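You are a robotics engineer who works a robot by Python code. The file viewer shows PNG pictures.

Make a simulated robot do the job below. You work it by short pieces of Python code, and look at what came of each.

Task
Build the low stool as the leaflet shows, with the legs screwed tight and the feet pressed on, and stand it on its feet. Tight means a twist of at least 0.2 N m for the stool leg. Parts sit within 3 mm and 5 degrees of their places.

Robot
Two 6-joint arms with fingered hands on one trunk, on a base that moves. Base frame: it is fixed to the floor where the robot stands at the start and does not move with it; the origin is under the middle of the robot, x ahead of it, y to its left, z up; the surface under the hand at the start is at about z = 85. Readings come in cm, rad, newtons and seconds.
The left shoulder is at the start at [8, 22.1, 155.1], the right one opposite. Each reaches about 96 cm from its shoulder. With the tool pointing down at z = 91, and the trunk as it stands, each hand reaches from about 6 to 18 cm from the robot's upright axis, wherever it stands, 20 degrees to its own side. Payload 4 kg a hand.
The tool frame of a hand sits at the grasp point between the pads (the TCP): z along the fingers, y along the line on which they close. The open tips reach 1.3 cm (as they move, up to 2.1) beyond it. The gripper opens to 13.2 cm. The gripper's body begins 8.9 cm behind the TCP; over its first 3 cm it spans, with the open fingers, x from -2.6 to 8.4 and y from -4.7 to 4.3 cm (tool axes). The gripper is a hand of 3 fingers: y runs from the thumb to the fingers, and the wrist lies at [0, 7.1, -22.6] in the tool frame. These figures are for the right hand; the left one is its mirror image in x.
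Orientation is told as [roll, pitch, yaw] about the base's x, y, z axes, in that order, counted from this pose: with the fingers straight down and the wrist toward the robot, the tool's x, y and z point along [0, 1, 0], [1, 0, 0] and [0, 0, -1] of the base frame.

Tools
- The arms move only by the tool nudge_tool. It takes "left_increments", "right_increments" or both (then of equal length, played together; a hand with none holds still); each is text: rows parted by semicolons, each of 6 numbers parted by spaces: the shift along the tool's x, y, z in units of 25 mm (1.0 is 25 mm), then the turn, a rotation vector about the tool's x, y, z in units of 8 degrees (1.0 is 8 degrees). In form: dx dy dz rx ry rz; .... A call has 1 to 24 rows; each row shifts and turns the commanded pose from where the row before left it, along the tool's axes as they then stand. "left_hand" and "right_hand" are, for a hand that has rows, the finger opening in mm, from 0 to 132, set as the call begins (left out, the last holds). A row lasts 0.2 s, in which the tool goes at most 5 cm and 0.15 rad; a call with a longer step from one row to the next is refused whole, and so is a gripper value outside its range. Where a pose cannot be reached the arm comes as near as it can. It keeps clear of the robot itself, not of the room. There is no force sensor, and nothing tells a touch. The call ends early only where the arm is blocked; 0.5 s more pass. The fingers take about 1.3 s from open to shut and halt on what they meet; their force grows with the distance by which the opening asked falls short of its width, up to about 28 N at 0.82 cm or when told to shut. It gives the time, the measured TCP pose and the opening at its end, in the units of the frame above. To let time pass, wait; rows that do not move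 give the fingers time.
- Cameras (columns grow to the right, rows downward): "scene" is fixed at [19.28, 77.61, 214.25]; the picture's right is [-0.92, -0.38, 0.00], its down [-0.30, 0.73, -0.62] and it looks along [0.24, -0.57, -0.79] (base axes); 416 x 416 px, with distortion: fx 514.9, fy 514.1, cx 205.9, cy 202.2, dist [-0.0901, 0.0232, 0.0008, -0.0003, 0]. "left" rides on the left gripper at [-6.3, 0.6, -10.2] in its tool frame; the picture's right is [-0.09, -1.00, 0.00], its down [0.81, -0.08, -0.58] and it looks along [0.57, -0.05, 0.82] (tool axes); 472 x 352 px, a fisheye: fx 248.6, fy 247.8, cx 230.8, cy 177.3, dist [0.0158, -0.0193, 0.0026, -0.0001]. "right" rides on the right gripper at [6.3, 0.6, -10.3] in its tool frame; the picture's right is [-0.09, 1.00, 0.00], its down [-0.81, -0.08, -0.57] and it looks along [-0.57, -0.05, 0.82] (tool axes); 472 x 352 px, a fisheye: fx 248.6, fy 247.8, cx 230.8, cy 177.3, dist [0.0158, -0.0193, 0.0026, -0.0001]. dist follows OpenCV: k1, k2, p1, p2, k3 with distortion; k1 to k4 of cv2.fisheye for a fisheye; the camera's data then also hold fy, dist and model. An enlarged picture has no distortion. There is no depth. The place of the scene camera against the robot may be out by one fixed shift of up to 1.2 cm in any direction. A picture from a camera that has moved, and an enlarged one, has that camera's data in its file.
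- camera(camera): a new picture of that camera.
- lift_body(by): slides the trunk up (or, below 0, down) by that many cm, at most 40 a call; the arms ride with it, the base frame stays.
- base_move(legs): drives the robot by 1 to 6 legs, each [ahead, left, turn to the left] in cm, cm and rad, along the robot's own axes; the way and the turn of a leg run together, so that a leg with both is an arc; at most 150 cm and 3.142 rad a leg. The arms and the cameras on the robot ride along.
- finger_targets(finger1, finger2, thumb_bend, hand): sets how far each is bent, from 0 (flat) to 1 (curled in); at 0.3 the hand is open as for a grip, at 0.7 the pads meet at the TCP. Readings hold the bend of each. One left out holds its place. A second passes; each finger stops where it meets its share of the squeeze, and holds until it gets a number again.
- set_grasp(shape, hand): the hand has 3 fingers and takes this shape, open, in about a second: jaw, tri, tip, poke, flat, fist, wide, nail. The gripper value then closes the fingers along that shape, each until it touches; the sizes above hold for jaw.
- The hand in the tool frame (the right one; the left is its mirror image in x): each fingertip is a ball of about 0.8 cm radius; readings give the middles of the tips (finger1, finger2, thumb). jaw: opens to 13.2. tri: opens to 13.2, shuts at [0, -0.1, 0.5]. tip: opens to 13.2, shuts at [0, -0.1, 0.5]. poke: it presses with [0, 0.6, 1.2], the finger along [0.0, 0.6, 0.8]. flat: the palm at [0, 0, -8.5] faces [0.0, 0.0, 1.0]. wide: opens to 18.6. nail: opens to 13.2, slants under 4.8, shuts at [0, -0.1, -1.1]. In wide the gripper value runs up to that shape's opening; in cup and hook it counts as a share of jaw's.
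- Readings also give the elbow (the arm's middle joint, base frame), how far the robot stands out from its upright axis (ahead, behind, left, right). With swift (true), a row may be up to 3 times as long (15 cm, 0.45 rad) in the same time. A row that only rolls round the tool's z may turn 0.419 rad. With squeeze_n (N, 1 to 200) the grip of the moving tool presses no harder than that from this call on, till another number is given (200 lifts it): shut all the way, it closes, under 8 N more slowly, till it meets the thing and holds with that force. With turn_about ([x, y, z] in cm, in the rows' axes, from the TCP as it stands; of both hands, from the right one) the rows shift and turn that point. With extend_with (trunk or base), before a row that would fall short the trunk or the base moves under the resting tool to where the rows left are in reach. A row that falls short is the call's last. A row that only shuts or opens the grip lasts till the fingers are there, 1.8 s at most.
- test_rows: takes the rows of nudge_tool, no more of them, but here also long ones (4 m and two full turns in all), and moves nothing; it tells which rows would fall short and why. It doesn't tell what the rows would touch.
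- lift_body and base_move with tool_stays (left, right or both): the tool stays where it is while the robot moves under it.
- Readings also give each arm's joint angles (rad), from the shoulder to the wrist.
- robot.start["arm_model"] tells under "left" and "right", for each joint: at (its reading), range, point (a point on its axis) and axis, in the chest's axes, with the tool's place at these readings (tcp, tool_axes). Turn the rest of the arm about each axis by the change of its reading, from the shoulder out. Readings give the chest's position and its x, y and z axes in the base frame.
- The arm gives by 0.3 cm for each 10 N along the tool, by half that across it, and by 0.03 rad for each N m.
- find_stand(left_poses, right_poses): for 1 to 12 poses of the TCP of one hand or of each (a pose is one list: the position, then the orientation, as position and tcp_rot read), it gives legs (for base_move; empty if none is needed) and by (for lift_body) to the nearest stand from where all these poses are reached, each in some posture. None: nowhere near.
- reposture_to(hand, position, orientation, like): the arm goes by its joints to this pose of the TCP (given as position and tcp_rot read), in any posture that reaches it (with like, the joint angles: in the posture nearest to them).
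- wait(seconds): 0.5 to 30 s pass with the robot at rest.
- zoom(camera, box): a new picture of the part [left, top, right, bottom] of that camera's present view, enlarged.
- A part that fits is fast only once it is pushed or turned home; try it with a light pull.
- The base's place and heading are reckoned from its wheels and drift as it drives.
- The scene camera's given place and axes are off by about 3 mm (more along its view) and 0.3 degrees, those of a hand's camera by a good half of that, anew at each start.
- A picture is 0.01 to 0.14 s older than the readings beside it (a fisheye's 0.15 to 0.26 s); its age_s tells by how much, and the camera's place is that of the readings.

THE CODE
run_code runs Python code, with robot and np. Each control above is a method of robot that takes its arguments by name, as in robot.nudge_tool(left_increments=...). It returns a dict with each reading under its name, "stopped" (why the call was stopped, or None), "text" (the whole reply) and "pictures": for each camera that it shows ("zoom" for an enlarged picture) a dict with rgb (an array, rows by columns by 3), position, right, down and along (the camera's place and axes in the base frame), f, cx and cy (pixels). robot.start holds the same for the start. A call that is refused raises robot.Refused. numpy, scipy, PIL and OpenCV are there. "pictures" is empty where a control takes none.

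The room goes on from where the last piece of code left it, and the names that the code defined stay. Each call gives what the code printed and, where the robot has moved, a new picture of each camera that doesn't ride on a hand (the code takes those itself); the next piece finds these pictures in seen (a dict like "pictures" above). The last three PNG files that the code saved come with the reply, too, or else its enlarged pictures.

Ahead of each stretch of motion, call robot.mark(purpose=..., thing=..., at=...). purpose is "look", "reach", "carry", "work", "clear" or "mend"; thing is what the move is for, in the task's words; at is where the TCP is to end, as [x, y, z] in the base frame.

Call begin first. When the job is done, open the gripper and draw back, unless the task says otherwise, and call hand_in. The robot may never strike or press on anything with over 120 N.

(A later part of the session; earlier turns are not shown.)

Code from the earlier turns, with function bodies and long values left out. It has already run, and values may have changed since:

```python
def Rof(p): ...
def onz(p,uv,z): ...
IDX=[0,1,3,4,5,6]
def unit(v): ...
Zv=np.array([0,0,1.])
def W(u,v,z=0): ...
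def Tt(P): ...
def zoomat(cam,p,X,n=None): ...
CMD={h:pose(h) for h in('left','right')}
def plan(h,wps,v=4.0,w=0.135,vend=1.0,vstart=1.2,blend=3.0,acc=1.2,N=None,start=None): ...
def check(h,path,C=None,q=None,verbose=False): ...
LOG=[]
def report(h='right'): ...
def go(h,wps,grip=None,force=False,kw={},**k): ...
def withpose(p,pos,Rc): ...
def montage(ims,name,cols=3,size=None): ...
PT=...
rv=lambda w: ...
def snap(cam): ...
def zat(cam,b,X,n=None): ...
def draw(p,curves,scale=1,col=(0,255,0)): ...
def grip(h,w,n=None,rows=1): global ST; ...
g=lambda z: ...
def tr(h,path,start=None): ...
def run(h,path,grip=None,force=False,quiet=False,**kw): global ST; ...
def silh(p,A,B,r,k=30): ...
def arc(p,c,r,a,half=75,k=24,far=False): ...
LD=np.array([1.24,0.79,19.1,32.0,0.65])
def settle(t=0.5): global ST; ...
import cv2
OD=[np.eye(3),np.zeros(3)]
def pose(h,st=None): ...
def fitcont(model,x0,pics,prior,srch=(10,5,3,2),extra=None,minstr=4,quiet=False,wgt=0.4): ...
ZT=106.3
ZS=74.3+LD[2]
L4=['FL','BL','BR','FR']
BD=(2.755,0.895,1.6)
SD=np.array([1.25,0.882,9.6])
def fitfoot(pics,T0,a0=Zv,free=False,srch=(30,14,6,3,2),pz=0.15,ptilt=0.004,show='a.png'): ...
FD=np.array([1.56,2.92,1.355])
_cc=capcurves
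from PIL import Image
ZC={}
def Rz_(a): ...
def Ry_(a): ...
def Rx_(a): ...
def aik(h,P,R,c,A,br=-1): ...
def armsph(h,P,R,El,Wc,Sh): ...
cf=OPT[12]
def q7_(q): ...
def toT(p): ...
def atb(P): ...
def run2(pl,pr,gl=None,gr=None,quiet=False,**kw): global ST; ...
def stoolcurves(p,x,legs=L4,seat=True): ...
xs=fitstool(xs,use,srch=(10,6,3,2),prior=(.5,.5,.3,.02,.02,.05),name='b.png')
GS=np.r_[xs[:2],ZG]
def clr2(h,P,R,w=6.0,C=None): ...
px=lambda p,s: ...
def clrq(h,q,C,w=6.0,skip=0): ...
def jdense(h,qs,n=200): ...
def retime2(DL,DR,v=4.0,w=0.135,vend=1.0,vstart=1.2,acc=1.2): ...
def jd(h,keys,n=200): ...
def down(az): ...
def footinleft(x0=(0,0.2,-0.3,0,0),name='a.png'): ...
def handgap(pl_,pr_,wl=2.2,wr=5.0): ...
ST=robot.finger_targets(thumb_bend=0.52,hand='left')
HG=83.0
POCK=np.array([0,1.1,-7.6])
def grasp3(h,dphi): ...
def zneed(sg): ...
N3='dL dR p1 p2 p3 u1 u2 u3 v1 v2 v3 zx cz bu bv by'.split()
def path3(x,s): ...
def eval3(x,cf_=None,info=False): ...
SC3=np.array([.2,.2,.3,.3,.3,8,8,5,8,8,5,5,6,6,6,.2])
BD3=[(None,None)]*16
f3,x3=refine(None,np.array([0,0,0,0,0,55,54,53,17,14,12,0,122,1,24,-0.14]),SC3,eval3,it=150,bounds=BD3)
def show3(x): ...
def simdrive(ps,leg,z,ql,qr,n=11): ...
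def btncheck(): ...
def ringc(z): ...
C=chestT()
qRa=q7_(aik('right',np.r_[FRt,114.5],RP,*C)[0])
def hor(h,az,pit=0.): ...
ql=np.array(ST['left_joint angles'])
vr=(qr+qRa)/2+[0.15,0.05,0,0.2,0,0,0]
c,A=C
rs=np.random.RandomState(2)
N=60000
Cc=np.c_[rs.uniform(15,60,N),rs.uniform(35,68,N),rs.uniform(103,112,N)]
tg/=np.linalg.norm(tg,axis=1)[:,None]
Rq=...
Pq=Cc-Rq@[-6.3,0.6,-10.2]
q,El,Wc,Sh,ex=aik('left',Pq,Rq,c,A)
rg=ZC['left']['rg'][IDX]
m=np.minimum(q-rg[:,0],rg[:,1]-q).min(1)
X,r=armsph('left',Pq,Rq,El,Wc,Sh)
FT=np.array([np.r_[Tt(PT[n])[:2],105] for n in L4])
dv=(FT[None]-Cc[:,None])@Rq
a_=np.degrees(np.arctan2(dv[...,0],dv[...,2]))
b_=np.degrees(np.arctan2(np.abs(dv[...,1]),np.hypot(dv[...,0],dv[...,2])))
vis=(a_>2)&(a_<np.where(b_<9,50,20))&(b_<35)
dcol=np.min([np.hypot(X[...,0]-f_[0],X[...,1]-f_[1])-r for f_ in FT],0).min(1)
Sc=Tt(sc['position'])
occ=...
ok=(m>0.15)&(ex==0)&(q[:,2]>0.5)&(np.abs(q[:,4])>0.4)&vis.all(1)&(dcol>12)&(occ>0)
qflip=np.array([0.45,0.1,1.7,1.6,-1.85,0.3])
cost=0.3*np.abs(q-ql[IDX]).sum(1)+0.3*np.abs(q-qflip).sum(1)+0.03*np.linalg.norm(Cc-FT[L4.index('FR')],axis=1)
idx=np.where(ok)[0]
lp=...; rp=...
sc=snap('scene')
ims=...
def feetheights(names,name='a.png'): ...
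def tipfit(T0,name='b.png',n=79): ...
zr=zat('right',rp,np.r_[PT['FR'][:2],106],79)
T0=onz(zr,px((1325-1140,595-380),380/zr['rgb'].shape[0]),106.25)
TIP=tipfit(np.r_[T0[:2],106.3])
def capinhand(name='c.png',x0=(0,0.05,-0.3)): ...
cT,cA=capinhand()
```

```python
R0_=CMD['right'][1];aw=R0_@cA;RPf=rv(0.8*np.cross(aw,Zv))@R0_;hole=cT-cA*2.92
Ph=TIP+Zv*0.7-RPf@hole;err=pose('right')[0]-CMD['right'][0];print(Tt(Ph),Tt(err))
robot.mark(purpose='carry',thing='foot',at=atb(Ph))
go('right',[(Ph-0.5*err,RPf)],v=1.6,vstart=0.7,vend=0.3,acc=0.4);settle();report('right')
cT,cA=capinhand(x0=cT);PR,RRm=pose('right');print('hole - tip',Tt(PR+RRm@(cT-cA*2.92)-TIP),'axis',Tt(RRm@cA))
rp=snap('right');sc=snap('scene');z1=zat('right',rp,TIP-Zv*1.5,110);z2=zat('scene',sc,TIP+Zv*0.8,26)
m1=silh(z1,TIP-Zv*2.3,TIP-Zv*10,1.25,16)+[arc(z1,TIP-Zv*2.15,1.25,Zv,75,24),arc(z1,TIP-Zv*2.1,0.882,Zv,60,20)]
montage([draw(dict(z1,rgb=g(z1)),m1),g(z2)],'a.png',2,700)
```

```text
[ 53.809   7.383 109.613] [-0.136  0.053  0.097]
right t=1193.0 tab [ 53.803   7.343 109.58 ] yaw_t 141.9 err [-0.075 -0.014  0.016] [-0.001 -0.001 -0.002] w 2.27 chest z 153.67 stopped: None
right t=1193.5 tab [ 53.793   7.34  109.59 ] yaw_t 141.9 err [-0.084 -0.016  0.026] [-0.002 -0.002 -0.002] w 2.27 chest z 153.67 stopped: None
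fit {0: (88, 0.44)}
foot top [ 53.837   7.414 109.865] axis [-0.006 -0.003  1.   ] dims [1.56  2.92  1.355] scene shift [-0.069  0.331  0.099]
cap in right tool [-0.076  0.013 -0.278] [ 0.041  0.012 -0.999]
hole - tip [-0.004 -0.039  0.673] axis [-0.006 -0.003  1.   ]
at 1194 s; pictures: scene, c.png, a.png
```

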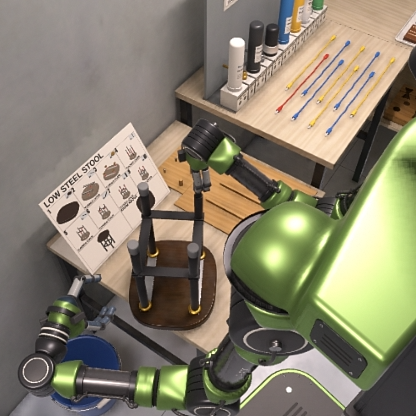

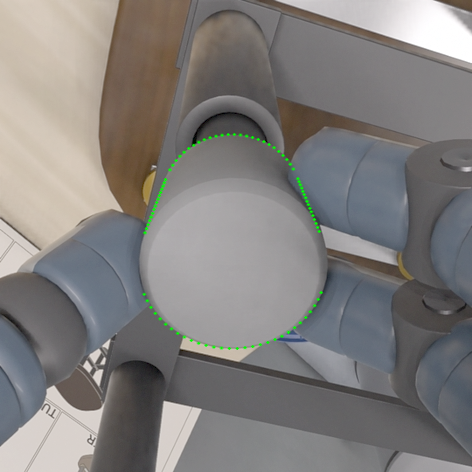

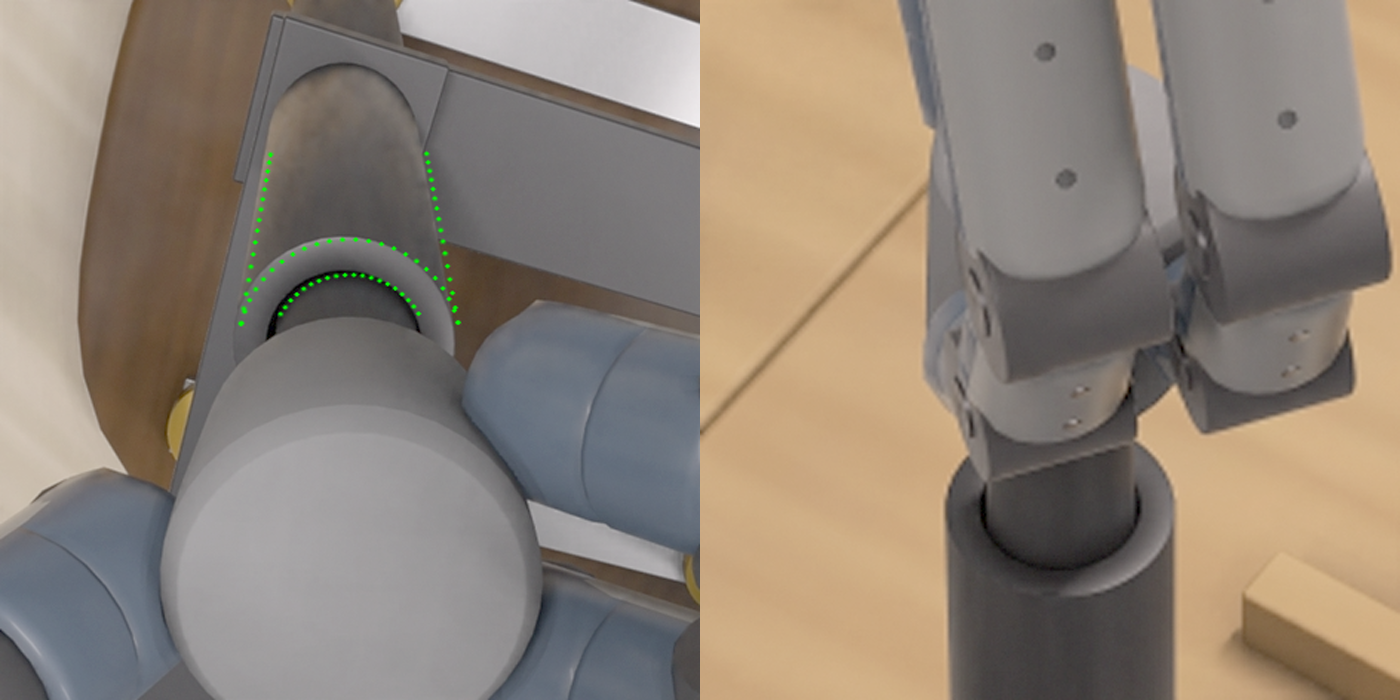

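```python
for h,cm,st in LOG:
    if h=='right' and 1012<st['clock']<1036:
        P=OD[0]@np.array(st['right_position']);print(st['clock'],'cmd z %.2f meas %.2f err %.2f'%(cm[0][2],P[2],P[2]-cm[0][2]),'w',st['right_width'],[t[2] for t in st['right_fingertips']])
```

```text
1012.2 cmd z 106.76 meas 106.56 err -0.20 w 2.31 [0.51, 0.47, 0.23]
1014.7 cmd z 111.26 meas 111.07 err -0.19 w 4.36 [0.48, 0.51, 0.46]
1018.9 cmd z 76.85 meas 76.85 err -0.00 w 3.63 [0.43, 0.5, 0.38]
1020.7 cmd z 73.29 meas 73.22 err -0.07 w 3.63 [0.43, 0.5, 0.38]
1026.6 cmd z 112.00 meas 111.83 err -0.17 w 2.12 [0.45, 0.43, 0.33]
1028.2 cmd z 109.31 meas 109.01 err -0.30 w 2.12 [0.45, 0.43, 0.33]
1030.1 cmd z 108.24 meas 108.22 err -0.02 w 2.12 [0.45, 0.43, 0.33]
1032.9 cmd z 105.42 meas 106.29 err 0.87 w 2.22 [0.41, 0.43, 0.31]
1034.5 cmd z 106.98 meas 106.49 err -0.49 w 2.12 [0.47, 0.49, 0.31]
at 1194 s; pictures: none, as the robot has not moved
```

```python
P,R=CMD['right'];Pn=P+R@[0.02,-0.04,0]+W(0,0.02,0)-Zv*1.65
robot.mark(purpose='work',thing='foot (press it on)',at=atb(Pn))
go('right',[(Pn,R)],v=0.4,vstart=0.25,vend=0.2,acc=0.2);settle();report('right')
cT,cA=capinhand(x0=cT);PR,RRm=pose('right');print('hole - tip',Tt(PR+RRm@(cT-cA*2.92)-TIP),'axis',Tt(RRm@cA),ST['right_fingertips'])
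```

```text
right t=1194.9 tab [ 53.844   7.301 108.01 ] yaw_t 141.9 err [-0.053 -0.035  0.095] [-0.002 -0.002 -0.002] w 2.27 chest z 153.67 stopped: None
right t=1195.4 tab [ 53.832   7.309 108.01 ] yaw_t 141.9 err [-0.065 -0.027  0.095] [-0.002 -0.002 -0.002] w 2.2 chest z 153.67 stopped: None
fit {0: (84, 0.77)}
foot top [ 53.807   7.351 108.46 ] axis [0.016 0.082 0.997] dims [1.56  2.92  1.355] scene shift [-0.069  0.331  0.099]
cap in right tool [-0.002  0.05  -0.45 ] [-0.039  0.047 -0.998]
hole - tip [-0.099 -0.349 -0.722] axis [0.016 0.082 0.997] [[1.12, 1.82, 0.53], [-1.18, 1.55, 0.52], [0.03, -2.07, 0.38]]
at 1195 s; pictures: scene, c.png
```

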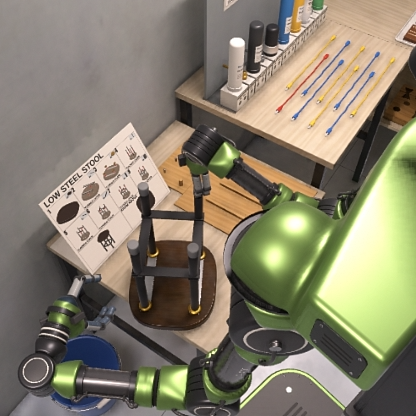

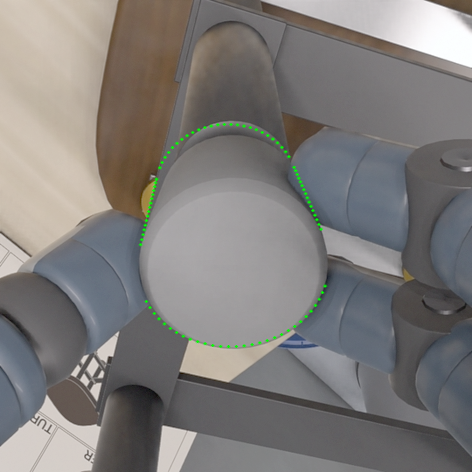

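```python
P,R=CMD['right'];Pn=np.r_[P[:2],105.7]
robot.mark(purpose='work',thing='foot (press it on)',at=atb(Pn))
grip('right',0,24)
go('right',[(Pn,R)],v=0.35,vstart=0.25,vend=0.15,acc=0.2);settle();report('right')
rp=snap('right');PR,RRm=pose('right');zr=zat('right',rp,PR+RRm@[0,0.1,0.6],150);T,a,d=fitfoot([zr],np.r_[TIP[:2],107.1],Zv,srch=(14,8,4,2),pz=0.3,ptilt=0.004,show='a.png');print(RRm.T@(T-PR),ST['right_fingertips'])
sc=snap('scene');lp=snap('left');montage([g(zat('scene',sc,TIP-Zv*0.8,26)),g(zat('left',lp,TIP,60))],'b.png',2,500)
```

```text
right t=1196.0 tab [ 53.832   7.309 108.01 ] yaw_t 141.9 err [-0.065 -0.027  0.095] [-0.002 -0.002 -0.002] w 2.22 chest z 153.67 stopped: None
[[1.12, 1.82, 0.53], [-1.19, 1.51, 0.37], [0.04, -1.93, 0.29]] [0.64, 0.66, 0.62]
right t=1197.8 tab [ 53.817   7.408 106.46 ] yaw_t 142.1 err [-0.079  0.072  0.76 ] [-0.002 -0.004  0.001] w 2.33 chest z 153.73 stopped: None
right t=1198.3 tab [ 53.817   7.408 106.46 ] yaw_t 142.1 err [-0.079  0.072  0.76 ] [-0.002 -0.004  0.001] w 2.33 chest z 153.71 stopped: None
fit {0: (84, 0.45)}
foot top [ 53.76    7.384 107.172] axis [-0.001  0.001  1.   ] dims [1.56  2.92  1.355] scene shift [-0.069  0.331  0.099]
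[ 0.078  0.037 -0.709] [[1.15, 1.73, 0.52], [-1.15, 1.39, 0.42], [0.07, -1.87, 0.15]]
at 1198 s; pictures: scene, a.png, b.png
```

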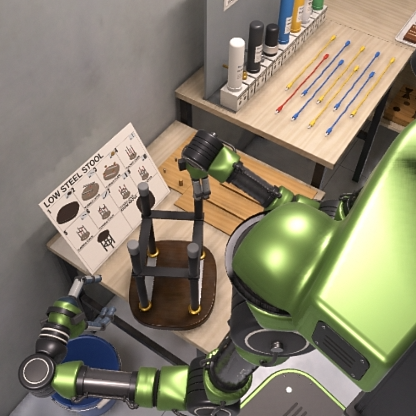

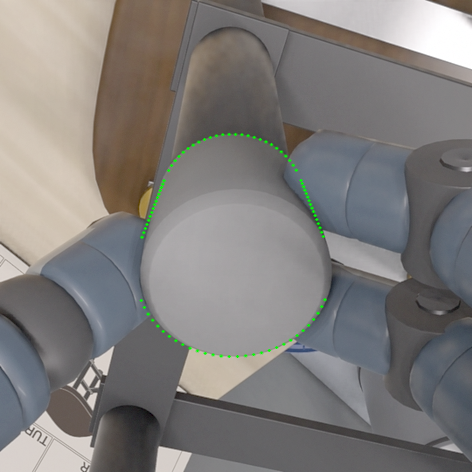

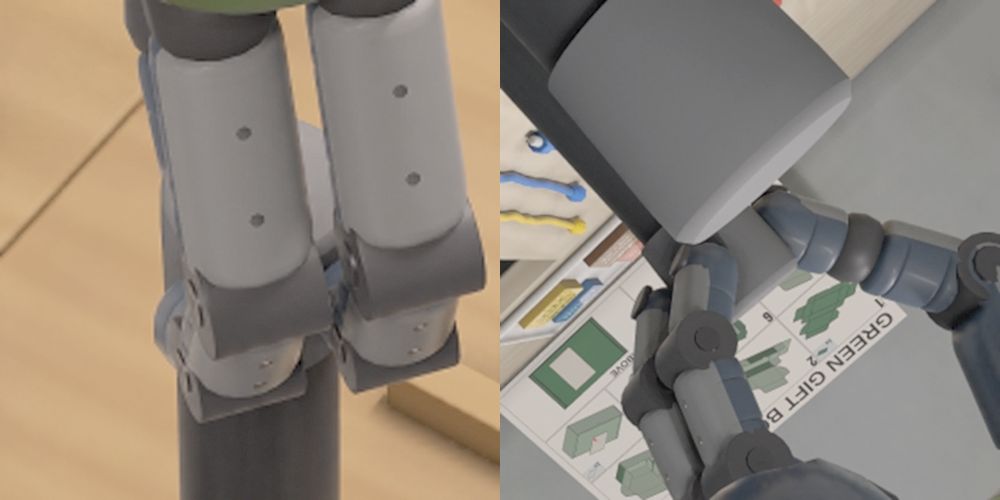

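```python
def capnow(T0,name='a.png'):
    rp=snap('right');PR,RRm=pose('right');zr=zat('right',rp,T0-Zv*1.0,150);T,a,d=fitfoot([zr],T0,Zv,srch=(12,6,3,2),pz=0.3,ptilt=0.004,show=name);print('   in tool',RRm.T@(T-PR));return T
P,R=CMD['right'];robot.mark(purpose='work',thing='foot (press it on)',at=atb(np.r_[P[:2],106.3]))
go('right',[(np.r_[P[:2],105.25],R)],v=0.25,vstart=0.2,vend=0.15,acc=0.2);T1=capnow(T);zm=pose('right')[0][2]
robot.mark(purpose='work',thing='foot (light pull test)',at=atb(np.r_[P[:2],106.7]))
go('right',[(np.r_[P[:2],zm+0.72],R)],v=0.5,vstart=0.3,vend=0.2,acc=0.2);T2=capnow(T,'b.png');print(ST['right_fingertips'])
```

```text
right t=1199.0 tab [ 53.829   7.401 106.42 ] yaw_t 142.1 err [-0.067  0.065  1.17 ] [-0.001 -0.006  0.001] w 2.36 chest z 153.74 stopped: None
fit {0: (85, 0.47)}
foot top [ 53.755   7.391 107.154] axis [-0.001  0.001  1.   ] dims [1.56  2.92  1.355] scene shift [-0.069  0.331  0.099]
   in tool [ 0.077  0.058 -0.732]
right t=1200.2 tab [ 53.815   7.459 106.68 ] yaw_t 142.0 err [-0.081  0.123 -0.46 ] [ 0.002  0.007 -0.   ] w 2.19 chest z 153.7 stopped: None
fit {0: (86, 0.45)}
foot top [ 53.799   7.435 107.236] axis [-0.     0.001  1.   ] dims [1.56  2.92  1.355] scene shift [-0.069  0.331  0.099]
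   in tool [ 0.05   0.009 -0.554]
[[1.21, 1.71, 0.5], [-1.15, 1.39, 0.42], [-0.05, -2.0, 0.33]]
at 1200 s; pictures: scene, a.png, b.png
```

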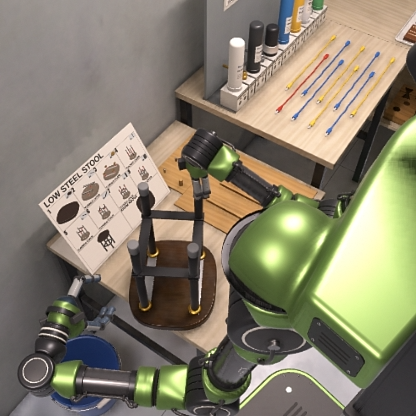

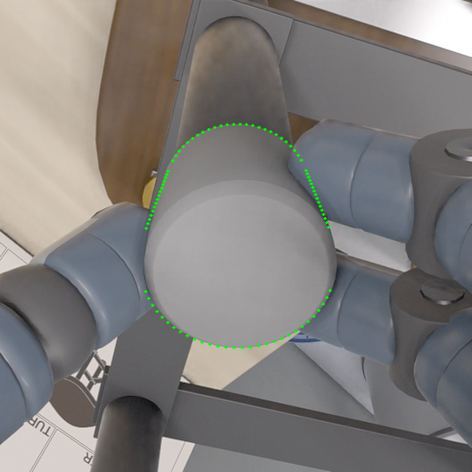

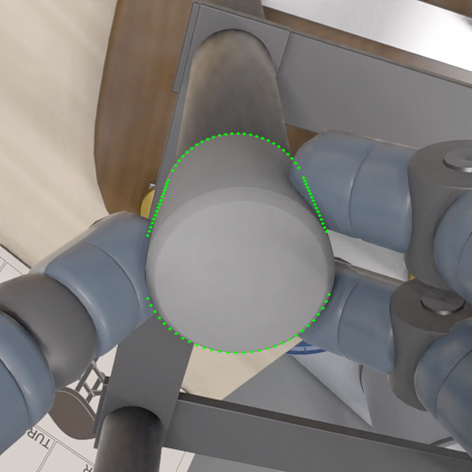

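```python
def tofoot(n,az):
    P,R=CMD['right'];Pm=pose('right')[0];Rn=down(np.radians(az));F=np.r_[PT[n][:2]+OFFR[:2],107.15];Pg=F-Rn@[0,0.12,-0.55]
    robot.mark(purpose='clear',thing='foot',at=atb(Pm+[0,0,4]));grip('right',46)
    pth=plan('right',[(np.r_[P[:2],111.5],R),(np.r_[Pg[:2],111.5],Rn),(Pg,Rn)],v=3.0,vstart=0.8,vend=0.35,acc=0.7,blend=1.8)
    cl=[clr2('right',*toT(k),w=4.6)[0] for k in pth];print(check('right',pth)[:2],cl)
    if min(cl)<0.25: raise RuntimeError('tight')
    robot.mark(purpose='mend',thing='foot (press it again)',at=atb(Pg));run('right',pth);settle();return capnow(F)
OFFR=T2-PT['FR'];OFFR[2]=0;print(Tt(OFFR))
T=tofoot('BR',138)
```

```text
[ 0.134 -0.034  0.   ]
right t=1201.6 tab [ 53.752   7.382 107.04 ] yaw_t 141.9 err [-0.145  0.046 -0.1  ] [-0.001 -0.001 -0.002] w 4.54 chest z 153.6 stopped: None
[[1.16, 3.1, 0.52], [-1.17, 3.1, 0.6], [0.02, -3.17, 0.35]] [0.56, 0.56, 0.56]
(0.414, 0.12) [1.1, 2.2, 3.1, 3.4, 4.8, 4.4, 3.5, 2.6, 1.2, 0.7, 0.6]
right t=1204.3 tab [ 66.871  14.935 106.54 ] yaw_t 150.0 err [ 0.018 -0.024 -0.06 ] [-0.002  0.001  0.001] w 4.54 chest z 153.75 stopped: None
fit {0: (88, 0.47)}
foot top [ 66.845  15.022 107.094] axis [0. 0. 1.] dims [1.56  2.92  1.355] scene shift [-0.069  0.331  0.099]
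   in tool [-0.075  0.052 -0.564]
at 1205 s; pictures: scene, a.png
```

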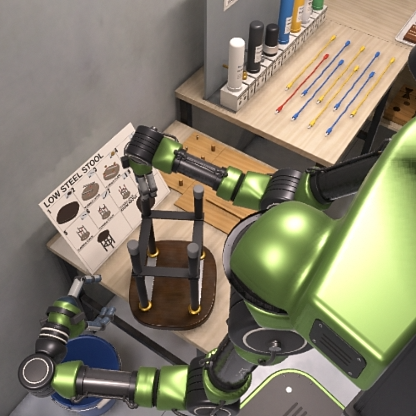

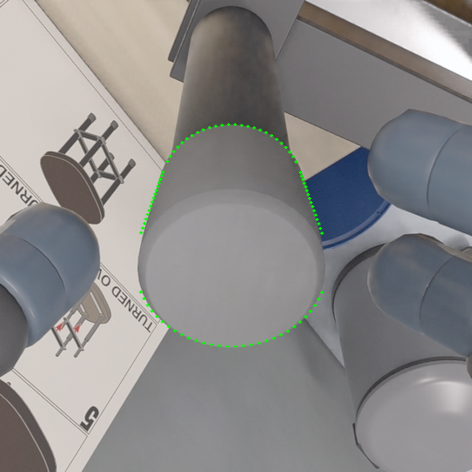

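```python
def presspull(T):
    robot.mark(purpose='mend',thing='foot (press it again)',at=atb(CMD['right'][0]));grip('right',0,24);P,R=CMD['right'];z0=pose('right')[0][2]
    go('right',[(np.r_[P[:2],z0-1.25],R)],v=0.35,vstart=0.25,vend=0.15,acc=0.2);T1=capnow(T);zm=pose('right')[0][2]
    robot.mark(purpose='mend',thing='foot (light pull test)',at=atb(np.r_[P[:2],zm+0.25]))
    go('right',[(np.r_[P[:2],zm+0.65],R)],v=0.5,vstart=0.3,vend=0.2,acc=0.2);return capnow(T,'b.png')
T2=presspull(T)
```

```text
right t=1206.4 tab [ 66.903  14.891 106.51 ] yaw_t 150.0 err [ 0.05  -0.068 -0.09 ] [-0.002  0.001  0.001] w 1.94 chest z 153.75 stopped: None
[[1.09, 1.7, 0.5], [-1.18, 1.67, 0.62], [-0.01, -1.94, 0.33]] [0.64, 0.64, 0.64]
right t=1207.6 tab [ 66.806  14.908 106.21 ] yaw_t 150.1 err [-0.047 -0.051  0.95 ] [-0.003 -0.005  0.002] w 2.15 chest z 153.66 stopped: None
fit {0: (78, 0.27)}
foot top [ 66.651  15.034 107.022] axis [0. 0. 1.] dims [1.56  2.92  1.355] scene shift [-0.069  0.331  0.099]
   in tool [-0.032  0.192 -0.814]
right t=1208.6 tab [ 66.83   14.852 106.62 ] yaw_t 150.0 err [-0.023 -0.107 -0.24 ] [-0.001  0.004  0.001] w 2.15 chest z 153.71 stopped: None
fit {0: (77, 0.46)}
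foot top [ 66.704  14.982 107.308] axis [-0.  0.  1.] dims [1.56  2.92  1.355] scene shift [-0.069  0.331  0.099]
   in tool [-0.047  0.176 -0.687]
at 1209 s; pictures: scene, a.png, b.png
```

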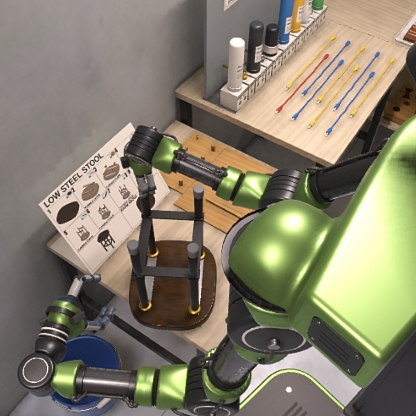

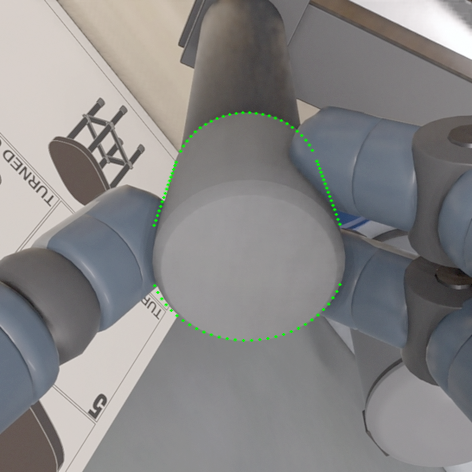

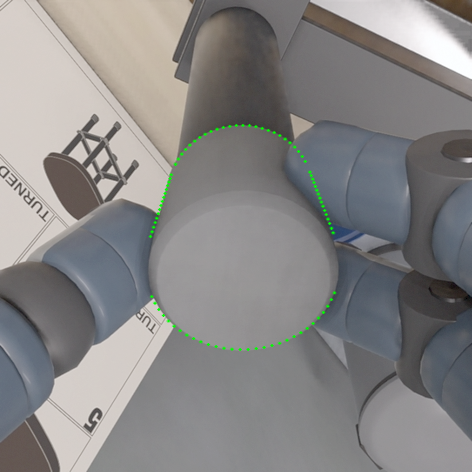

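```python
lpo=lp;lp=snap('left');sc=snap('scene')
ZB1=[zat('left',lp,np.r_[PT['BR'][:2],104.5],50),zat('left',lp,np.r_[PT['BR'][:2],94],50),zat('scene',sc,np.r_[PT['BR'][:2],94],30),zat('scene',sc,np.r_[PT['BR'][:2],74],30)]
montage([g(z) for z in ZB1],'a.png',4,380)
ga=cv2.cvtColor(lpo['rgb'],cv2.COLOR_RGB2GRAY);gb=cv2.cvtColor(lp['rgb'],cv2.COLOR_RGB2GRAY);Image.fromarray(cv2.resize(np.dstack([ga,gb,gb])[0:190,80:380],None,fx=4,fy=4,interpolation=cv2.INTER_CUBIC)).save('b.png')
```

```text
at 1209 s; pictures: a.png, b.png
```

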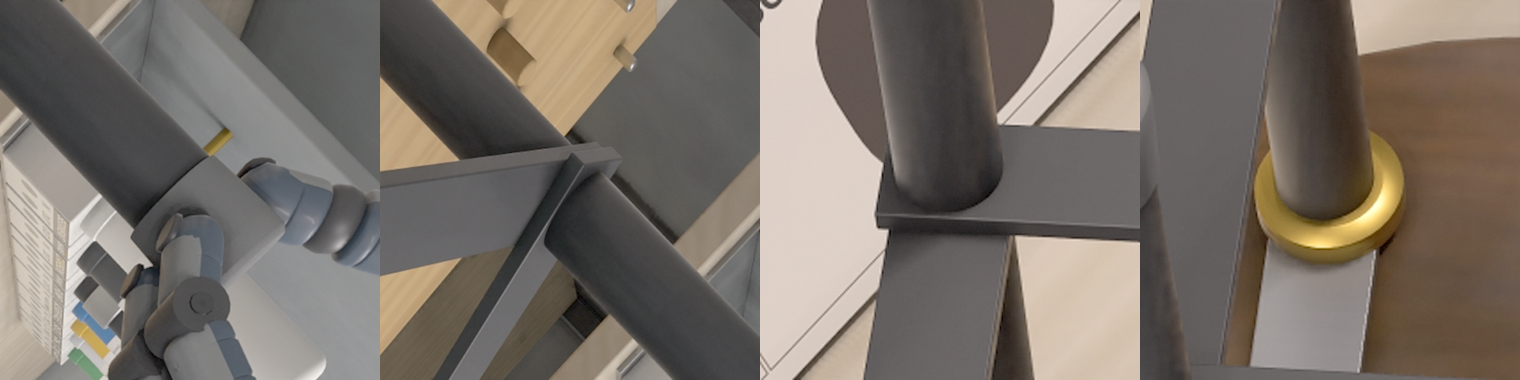

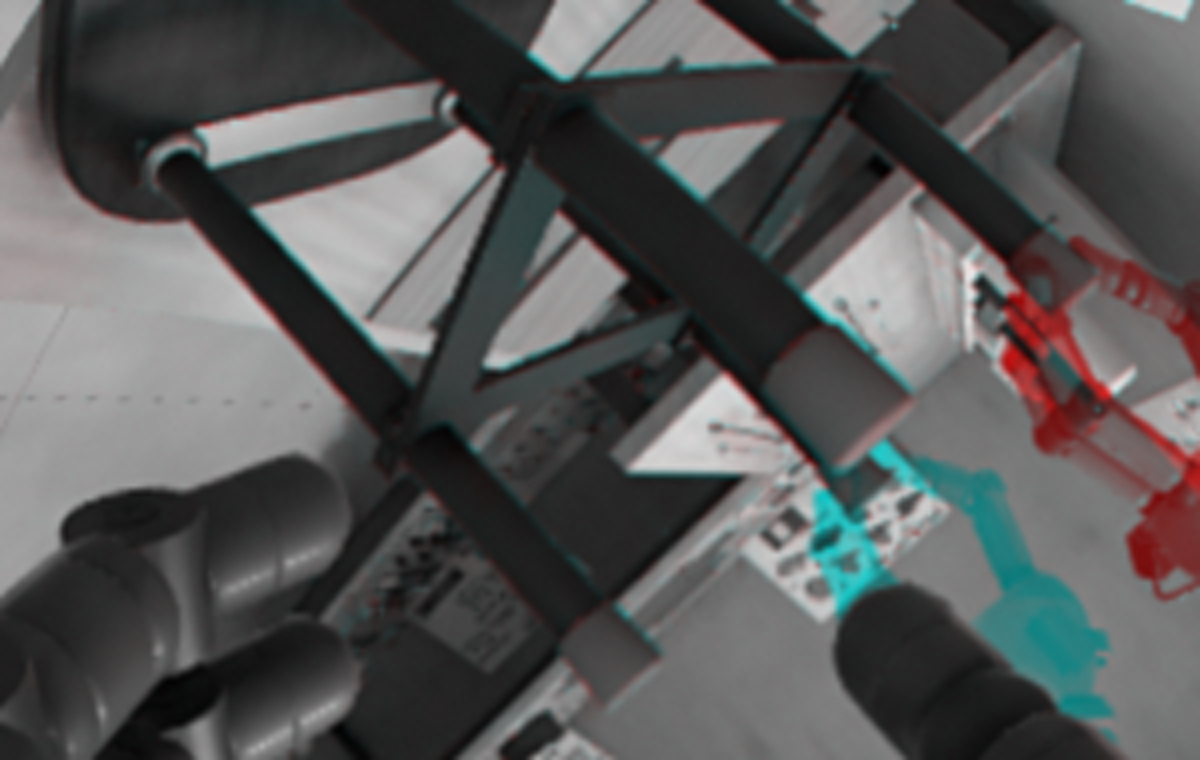

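```python
P,R=CMD['right'];go('right',[(P+[0,0,0.22],R)],v=0.3,vstart=0.2,vend=0.2);settle();report('right')
lp=snap('left');ZB2=[withpose(zoomat('left',lp,np.r_[PT['BR'][:2],z_],50),lp['position'],Rof(lp)) for z_ in(104.5,94)]
ims=[]
for a,b2 in zip(ZB1,ZB2):
    ga=cv2.cvtColor(g(a),cv2.COLOR_RGB2GRAY);gb=cv2.cvtColor(g(b2),cv2.COLOR_RGB2GRAY);ims+=[g(b2),np.dstack([ga,gb,gb])]
montage(ims,'a.png',2,560)
```

```text
right t=1209.2 tab [ 66.796  14.865 106.67 ] yaw_t 150.0 err [-0.057 -0.095 -0.41 ] [-0.001  0.004  0.001] w 2.1 chest z 153.67 stopped: None
right t=1209.7 tab [ 66.786  14.862 106.67 ] yaw_t 150.0 err [-0.067 -0.097 -0.41 ] [-0.001  0.004  0.001] w 2.07 chest z 153.67 stopped: None
at 1210 s; pictures: scene, a.png
```

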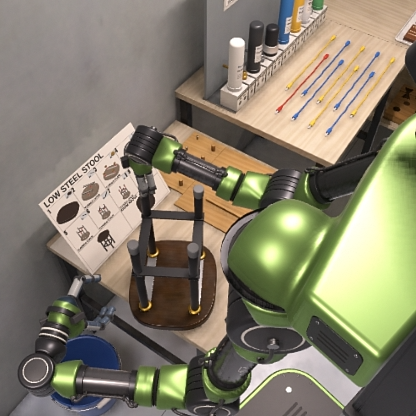

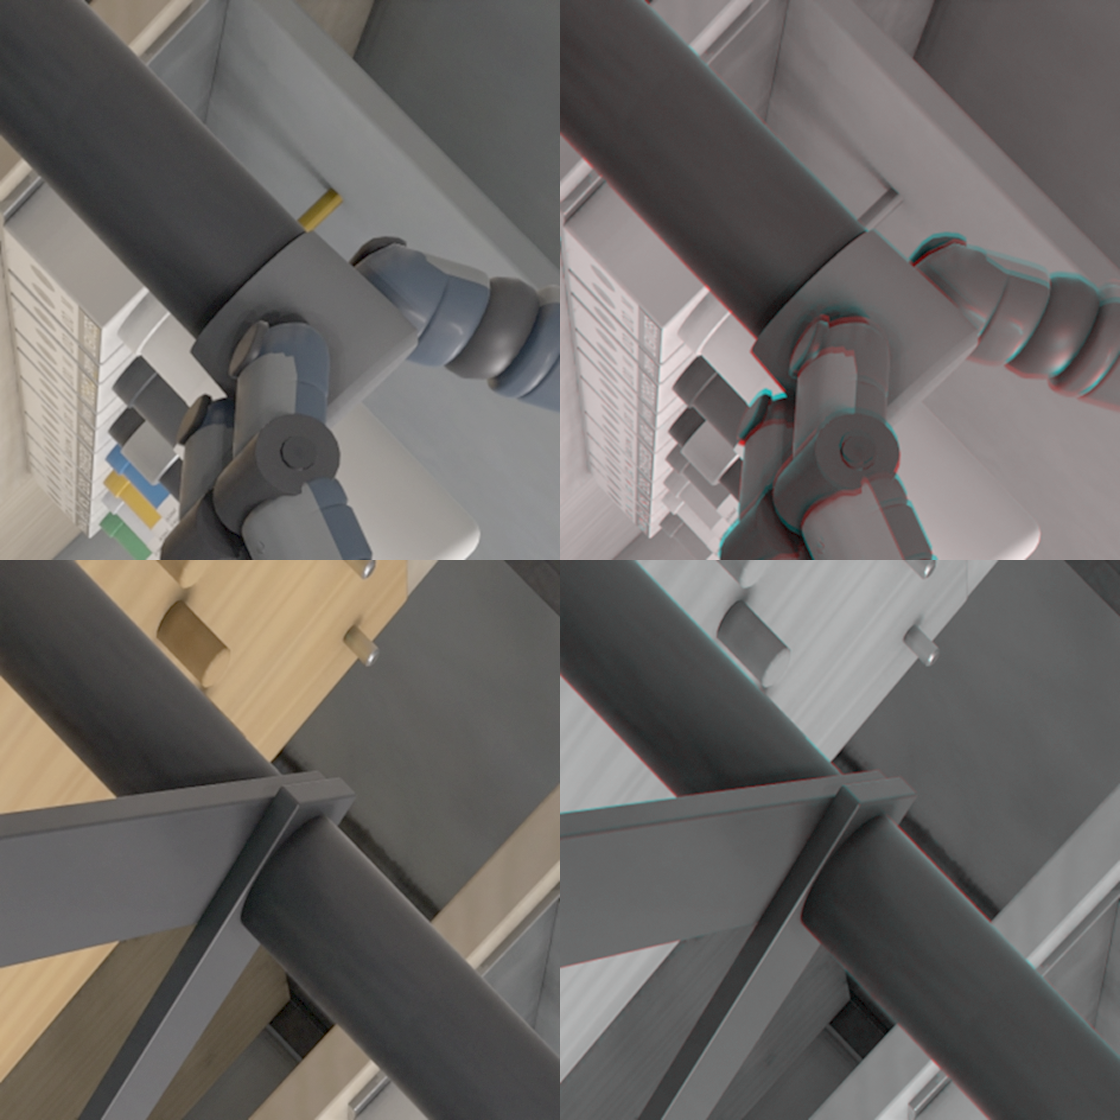

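```python
T=tofoot('FL',151);PR,RRm=pose('right');o=RRm.T@(T-PR)
if abs(o[0])<0.3 and abs(o[1]-0.12)<0.35 and abs(o[2]+0.55)<0.3:
    robot.mark(purpose='mend',thing='foot (press it again)',at=atb(CMD['right'][0]));grip('right',0,24);P,R=CMD['right'];z0=pose('right')[0][2]
    go('right',[(np.r_[P[:2],z0-1.25],R)],v=0.35,vstart=0.25,vend=0.15,acc=0.2);T1=capnow(T);zm=pose('right')[0][2]
    lp=snap('left');ZB1=[zat('left',lp,np.r_[PT['FL'][:2],z_],50) for z_ in(104.5,94)]
    robot.mark(purpose='mend',thing='foot (light pull test)',at=atb(np.r_[P[:2],zm+0.25]))
    go('right',[(np.r_[P[:2],zm+0.78],R)],v=0.5,vstart=0.3,vend=0.2,acc=0.2);settle();T2=capnow(T,'b.png')
    ZB2=[zat('left',lp,np.r_[PT['FL'][:2],z_],50) for z_ in(104.5,94)];ims=[]
    for a,b2 in zip(ZB1,ZB2):
        ga=cv2.cvtColor(g(a),cv2.COLOR_RGB2GRAY);gb=cv2.cvtColor(g(b2),cv2.COLOR_RGB2GRAY);ims+=[g(b2),np.dstack([ga,gb,gb])]
    montage(ims,'c.png',2,480)
```

```text
right t=1210.9 tab [ 66.617  14.964 107.11 ] yaw_t 150.1 err [-0.236  0.005  0.03 ] [-0.001  0.002  0.002] w 4.72 chest z 153.66 stopped: None
[[1.18, 3.07, 0.46], [-1.24, 3.03, 0.52], [0.06, -3.36, 0.4]] [0.56, 0.56, 0.55]
(0.378, 0.12) [1.1, 2.2, 3.0, 2.8, 4.0, 6.1, 7.2, 5.0, 3.2, 2.7, 2.6, 1.3, 0.7, 0.6]
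right t=1214.2 tab [ 44.082  23.768 106.63 ] yaw_t 162.9 err [-0.235  0.039  0.03 ] [-0.003  0.001 -0.002] w 4.69 chest z 153.77 stopped: None
fit {0: (88, 0.52)}
foot top [ 44.158  23.777 107.247] axis [0. 0. 1.] dims [1.56  2.92  1.355] scene shift [-0.069  0.331  0.099]
   in tool [-0.03  -0.034 -0.627]
right t=1216.3 tab [ 44.072  23.766 106.62 ] yaw_t 162.8 err [-0.245  0.036  0.02 ] [-0.003  0.002 -0.004] w 2.37 chest z 153.77 stopped: None
[[1.18, 1.63, 0.53], [-1.16, 1.58, 0.55], [-0.05, -2.31, 0.39]] [0.65, 0.65, 0.61]
right t=1217.8 tab [ 44.113  23.601 106.27 ] yaw_t 162.8 err [-0.204 -0.129  0.9  ] [-0.    -0.004 -0.004] w 2.37 chest z 153.65 stopped: None
fit {0: (80, 0.48)}
foot top [ 44.13   23.635 107.208] axis [0. 0. 1.] dims [1.56  2.92  1.355] scene shift [-0.069  0.331  0.099]
   in tool [-0.039 -0.01  -0.938]
right t=1219.5 tab [ 44.194  23.858 107.03 ] yaw_t 162.8 err [-0.123  0.128 -0.02 ] [-0.002 -0.001 -0.003] w 2.18 chest z 153.73 stopped: None
fit {0: (49, 0.5)}
foot top [ 44.254  23.921 107.176] axis [0. 0. 1.] dims [1.56  2.92  1.355] scene shift [-0.069  0.331  0.099]
   in tool [-0.086 -0.034 -0.177]
at 1220 s; pictures: scene, a.png, b.png, c.png
```

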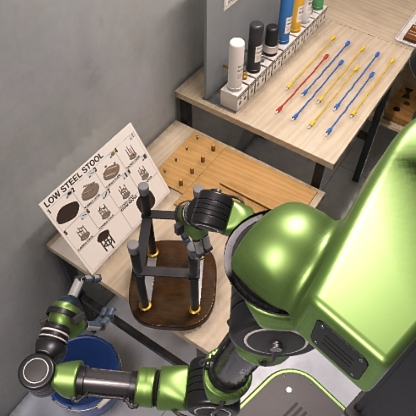

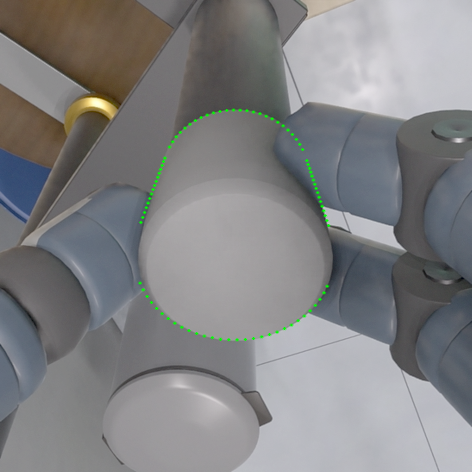

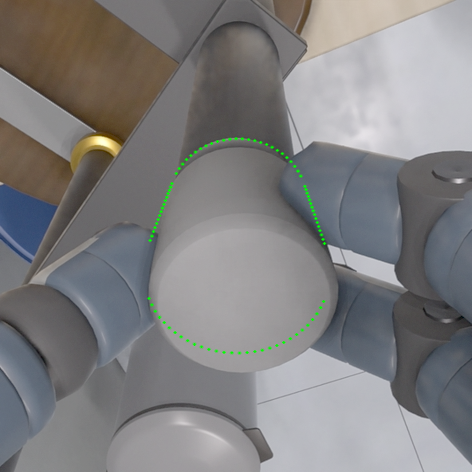

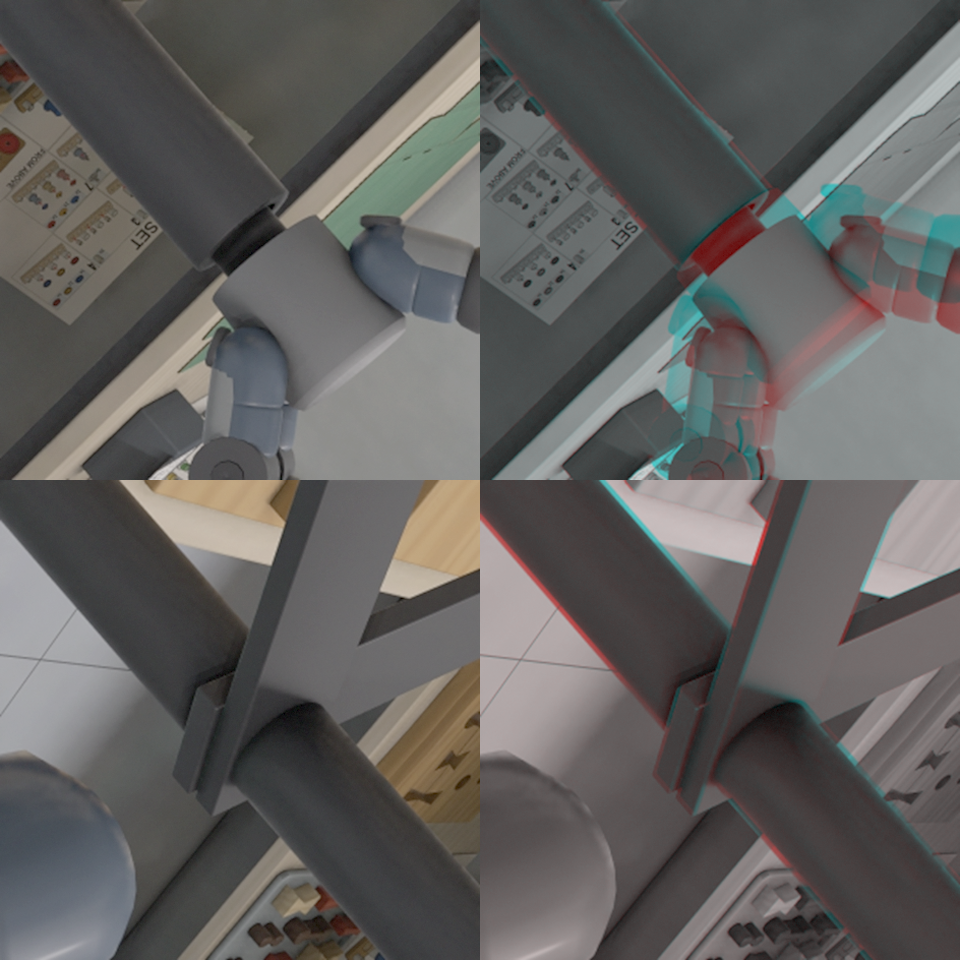

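```python
P,R=CMD['right'];robot.mark(purpose='mend',thing='foot (press it again)',at=atb(np.r_[P[:2],106.25]))
def gapFL(n='FL'):
    return zat('left',lp,np.r_[PT[n][:2],104.5],50)
ims=[]
for zc in(106.55,106.2,105.8,105.0):
    go('right',[(np.r_[P[:2],zc],R)],v=0.3,vstart=0.25,vend=0.2,acc=0.2);ims.append(g(gapFL()))
montage(ims,'a.png',4,380);print(ST['right_fingertips'])
```

```text
right t=1220.8 tab [ 44.174  23.812 106.7  ] yaw_t 162.8 err [-0.143  0.082  0.15 ] [-0.003 -0.001 -0.003] w 2.19 chest z 153.72 stopped: None
right t=1221.4 tab [ 44.048  23.698 106.4  ] yaw_t 162.9 err [-0.269 -0.031  0.2  ] [-0.003 -0.001 -0.001] w 2.19 chest z 153.73 stopped: None
right t=1222.2 tab [ 44.13   23.698 106.25 ] yaw_t 162.8 err [-0.187 -0.032  0.45 ] [-0.002 -0.001 -0.003] w 2.2 chest z 153.8 stopped: None
right t=1223.2 tab [ 44.208  23.717 106.24 ] yaw_t 162.8 err [-0.109 -0.012  1.24 ] [ 0.001 -0.004 -0.004] w 2.28 chest z 153.62 stopped: None
[[1.22, 1.5, 0.36], [-1.17, 1.36, 0.45], [0.04, -1.87, 0.18]]
at 1223 s; pictures: scene, a.png
```

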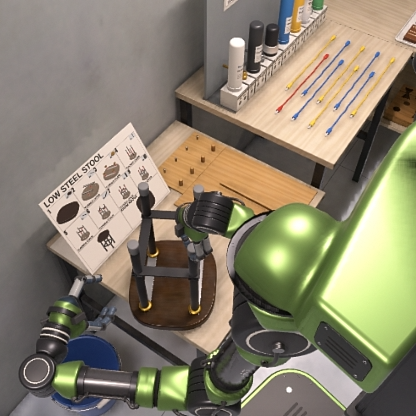

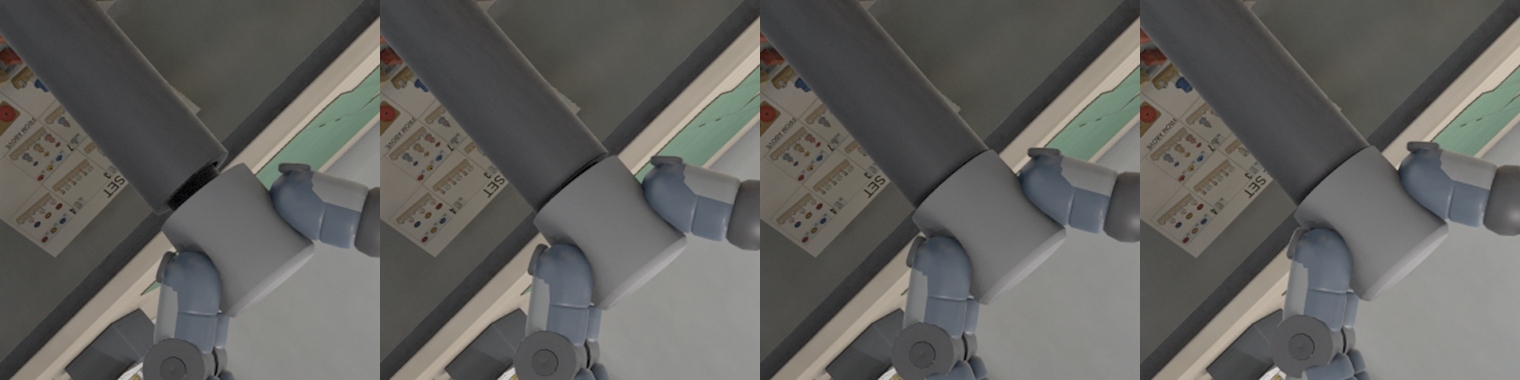

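```python
import inspect
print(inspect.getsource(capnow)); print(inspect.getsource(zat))
report('right')
im0=gapFL()
P,R=CMD['right']
robot.mark(purpose='mend',thing='foot (light pull test)',at=atb(np.r_[P[:2],106.65]))
go('right',[(np.r_[P[:2],106.6],R)],v=0.5,vstart=0.3,vend=0.2,acc=0.2)
settle()
report('right')
im1=gapFL()
print(type(im0))
```

```text
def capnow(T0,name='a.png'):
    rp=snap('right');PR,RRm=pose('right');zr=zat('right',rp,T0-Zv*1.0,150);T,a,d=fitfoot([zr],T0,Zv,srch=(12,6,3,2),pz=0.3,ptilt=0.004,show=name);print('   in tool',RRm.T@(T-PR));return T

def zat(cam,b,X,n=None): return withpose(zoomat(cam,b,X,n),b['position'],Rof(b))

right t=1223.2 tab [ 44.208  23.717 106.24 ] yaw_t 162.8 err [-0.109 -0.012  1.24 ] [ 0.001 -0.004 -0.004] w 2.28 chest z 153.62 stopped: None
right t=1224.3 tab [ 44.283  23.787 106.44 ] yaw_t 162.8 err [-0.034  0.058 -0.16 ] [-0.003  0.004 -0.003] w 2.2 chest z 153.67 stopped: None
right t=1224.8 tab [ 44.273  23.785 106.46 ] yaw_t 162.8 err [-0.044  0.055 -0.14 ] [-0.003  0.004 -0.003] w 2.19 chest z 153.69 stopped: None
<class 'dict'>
at 1225 s; pictures: scene, 3796_zoom.png, 3800_zoom.png
```

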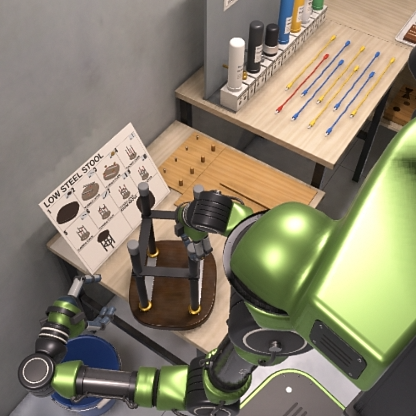

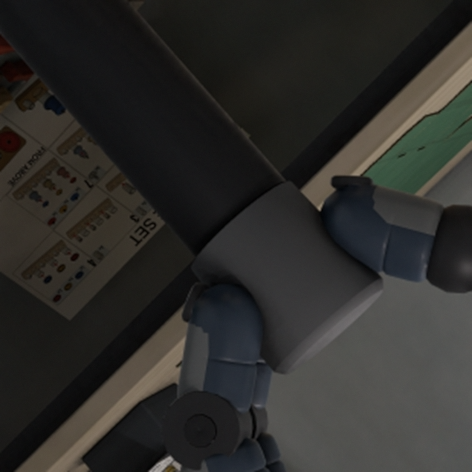

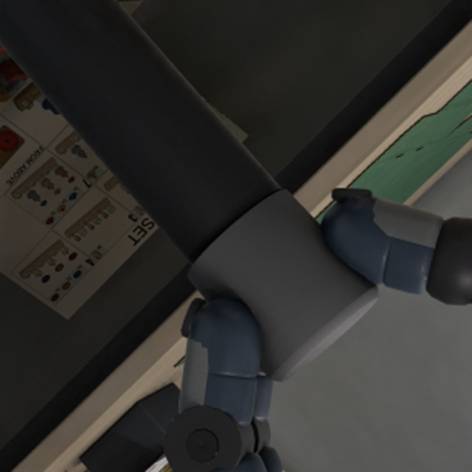

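```python
go('right',[(np.r_[P[:2],106.72],R)],v=0.5,vstart=0.3,vend=0.2,acc=0.2)
settle()
report('right')
im2=gapFL()
```

```text
right t=1225.0 tab [ 44.273  23.785 106.47 ] yaw_t 162.8 err [-0.044  0.055 -0.25 ] [-0.003  0.004 -0.003] w 2.19 chest z 153.7 stopped: None
right t=1225.5 tab [ 44.264  23.782 106.48 ] yaw_t 162.8 err [-0.053  0.053 -0.24 ] [-0.003  0.004 -0.003] w 2.18 chest z 153.72 stopped: None
at 1226 s; pictures: scene, 3805_zoom.png
```

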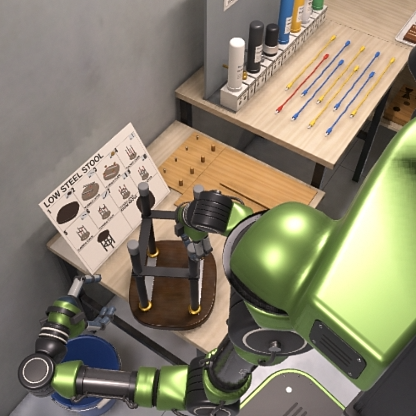

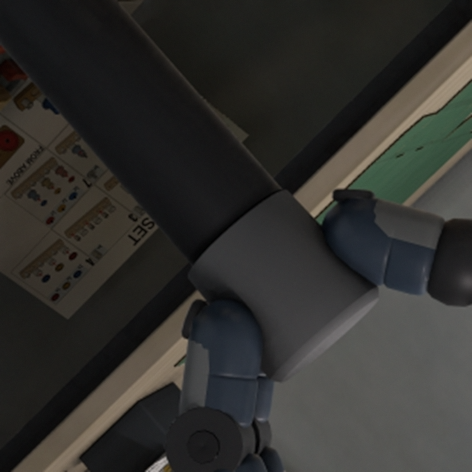

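```python
robot.mark(purpose='clear',thing='foot',at=atb(np.r_[P[:2],112.0]))
go('right',[(np.r_[P[:2],106.40],R)],v=0.5,vstart=0.3,vend=0.2,acc=0.2)
grip('right',46)
go('right',[(np.r_[P[:2],112.0],R)],v=2.0)
settle()
im3=gapFL()
print(N3,x3,SC3,BD3,cf,POCK,HG)
```

```text
right t=1226.1 tab [ 44.261  23.792 106.46 ] yaw_t 162.8 err [-0.056  0.063  0.06 ] [-0.003  0.003 -0.003] w 2.18 chest z 153.73 stopped: None
right t=1227.3 tab [ 44.145  23.722 106.37 ] yaw_t 162.9 err [-0.172 -0.007 -0.03 ] [-0.002 -0.001 -0.002] w 4.66 chest z 153.75 stopped: None
[[1.15, 3.2, 0.44], [-1.22, 3.12, 0.52], [-0.02, -3.26, 0.39]] [0.56, 0.56, 0.56]
right t=1228.6 tab [ 44.079  23.819 112.21 ] yaw_t 162.9 err [-0.238  0.09   0.21 ] [-0.002 -0.002 -0.002] w 4.65 chest z 153.75 stopped: None
['dL', 'dR', 'p1', 'p2', 'p3', 'u1', 'u2', 'u3', 'v1', 'v2', 'v3', 'zx', 'cz', 'bu', 'bv', 'by'] [ -0.006  -0.007  -0.054  -0.101  -0.136  52.241  52.087  54.26   17.885  16.269  13.44    0.053 114.829   0.303  28.715  -0.257] [0.2 0.2 0.3 0.3 0.3 8.  8.  5.  8.  8.  5.  5.  6.  6.  6.  0.2] [(None, None), (None, None), (None, None), (None, None), (None, None), (None, None), (None, None), (None, None), (None, None), (None, None), (None, None), (0, 10), (None, None), (None, None), (None, None), (None, None)] {'near': 'FR', 'far': 'BL', 'left': 'BL', 'right': 'FR', 'sg': -1, 'up': (1, 1), 'br': (-1, -1)} [ 0.   1.1 -7.6] 83.0
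at 1229 s; pictures: scene, 3813_zoom.png
```

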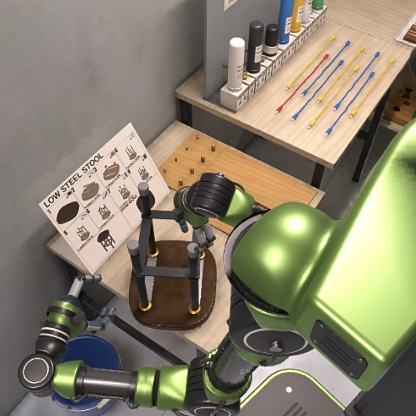

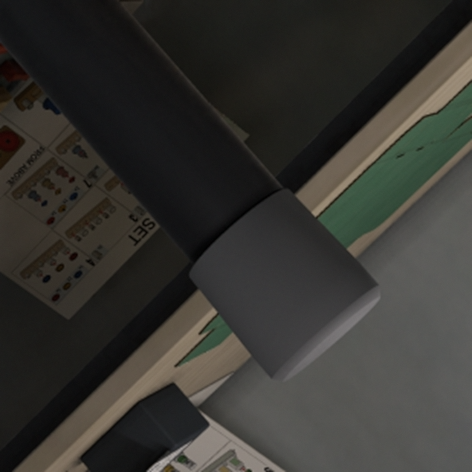

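```python
def tofoot2(n,az):
    P,R=CMD['right'];Rn=down(np.radians(az));F=np.r_[PT[n][:2]+OFFR[:2],107.15];Pg=F-Rn@[0,0.12,-0.55]
    pth=plan('right',[(np.r_[Pg[:2],111.8],Rn),(Pg,Rn)],v=3.0,vstart=0.8,vend=0.35,acc=0.7,blend=1.8)
    cl=[clr2('right',*toT(k),w=4.6)[0] for k in pth];print(check('right',pth)[:2],cl,tr('right',pth))
    return pth,F,Pg
pth,F,Pg=tofoot2('BL',150)
print(Tt(Pg),Tt(CMD['left'][0]))
```

```text
(0.357, 0.12) [3.4, 3.2, 3.6, 5.0, 4.0, 3.5, 2.5, 1.2, 0.7, 0.6] (True, 'every row is in reach')
[ 57.288  31.36  106.6  ] [ 53.85   46.632 108.263]
at 1229 s; pictures: scene
```

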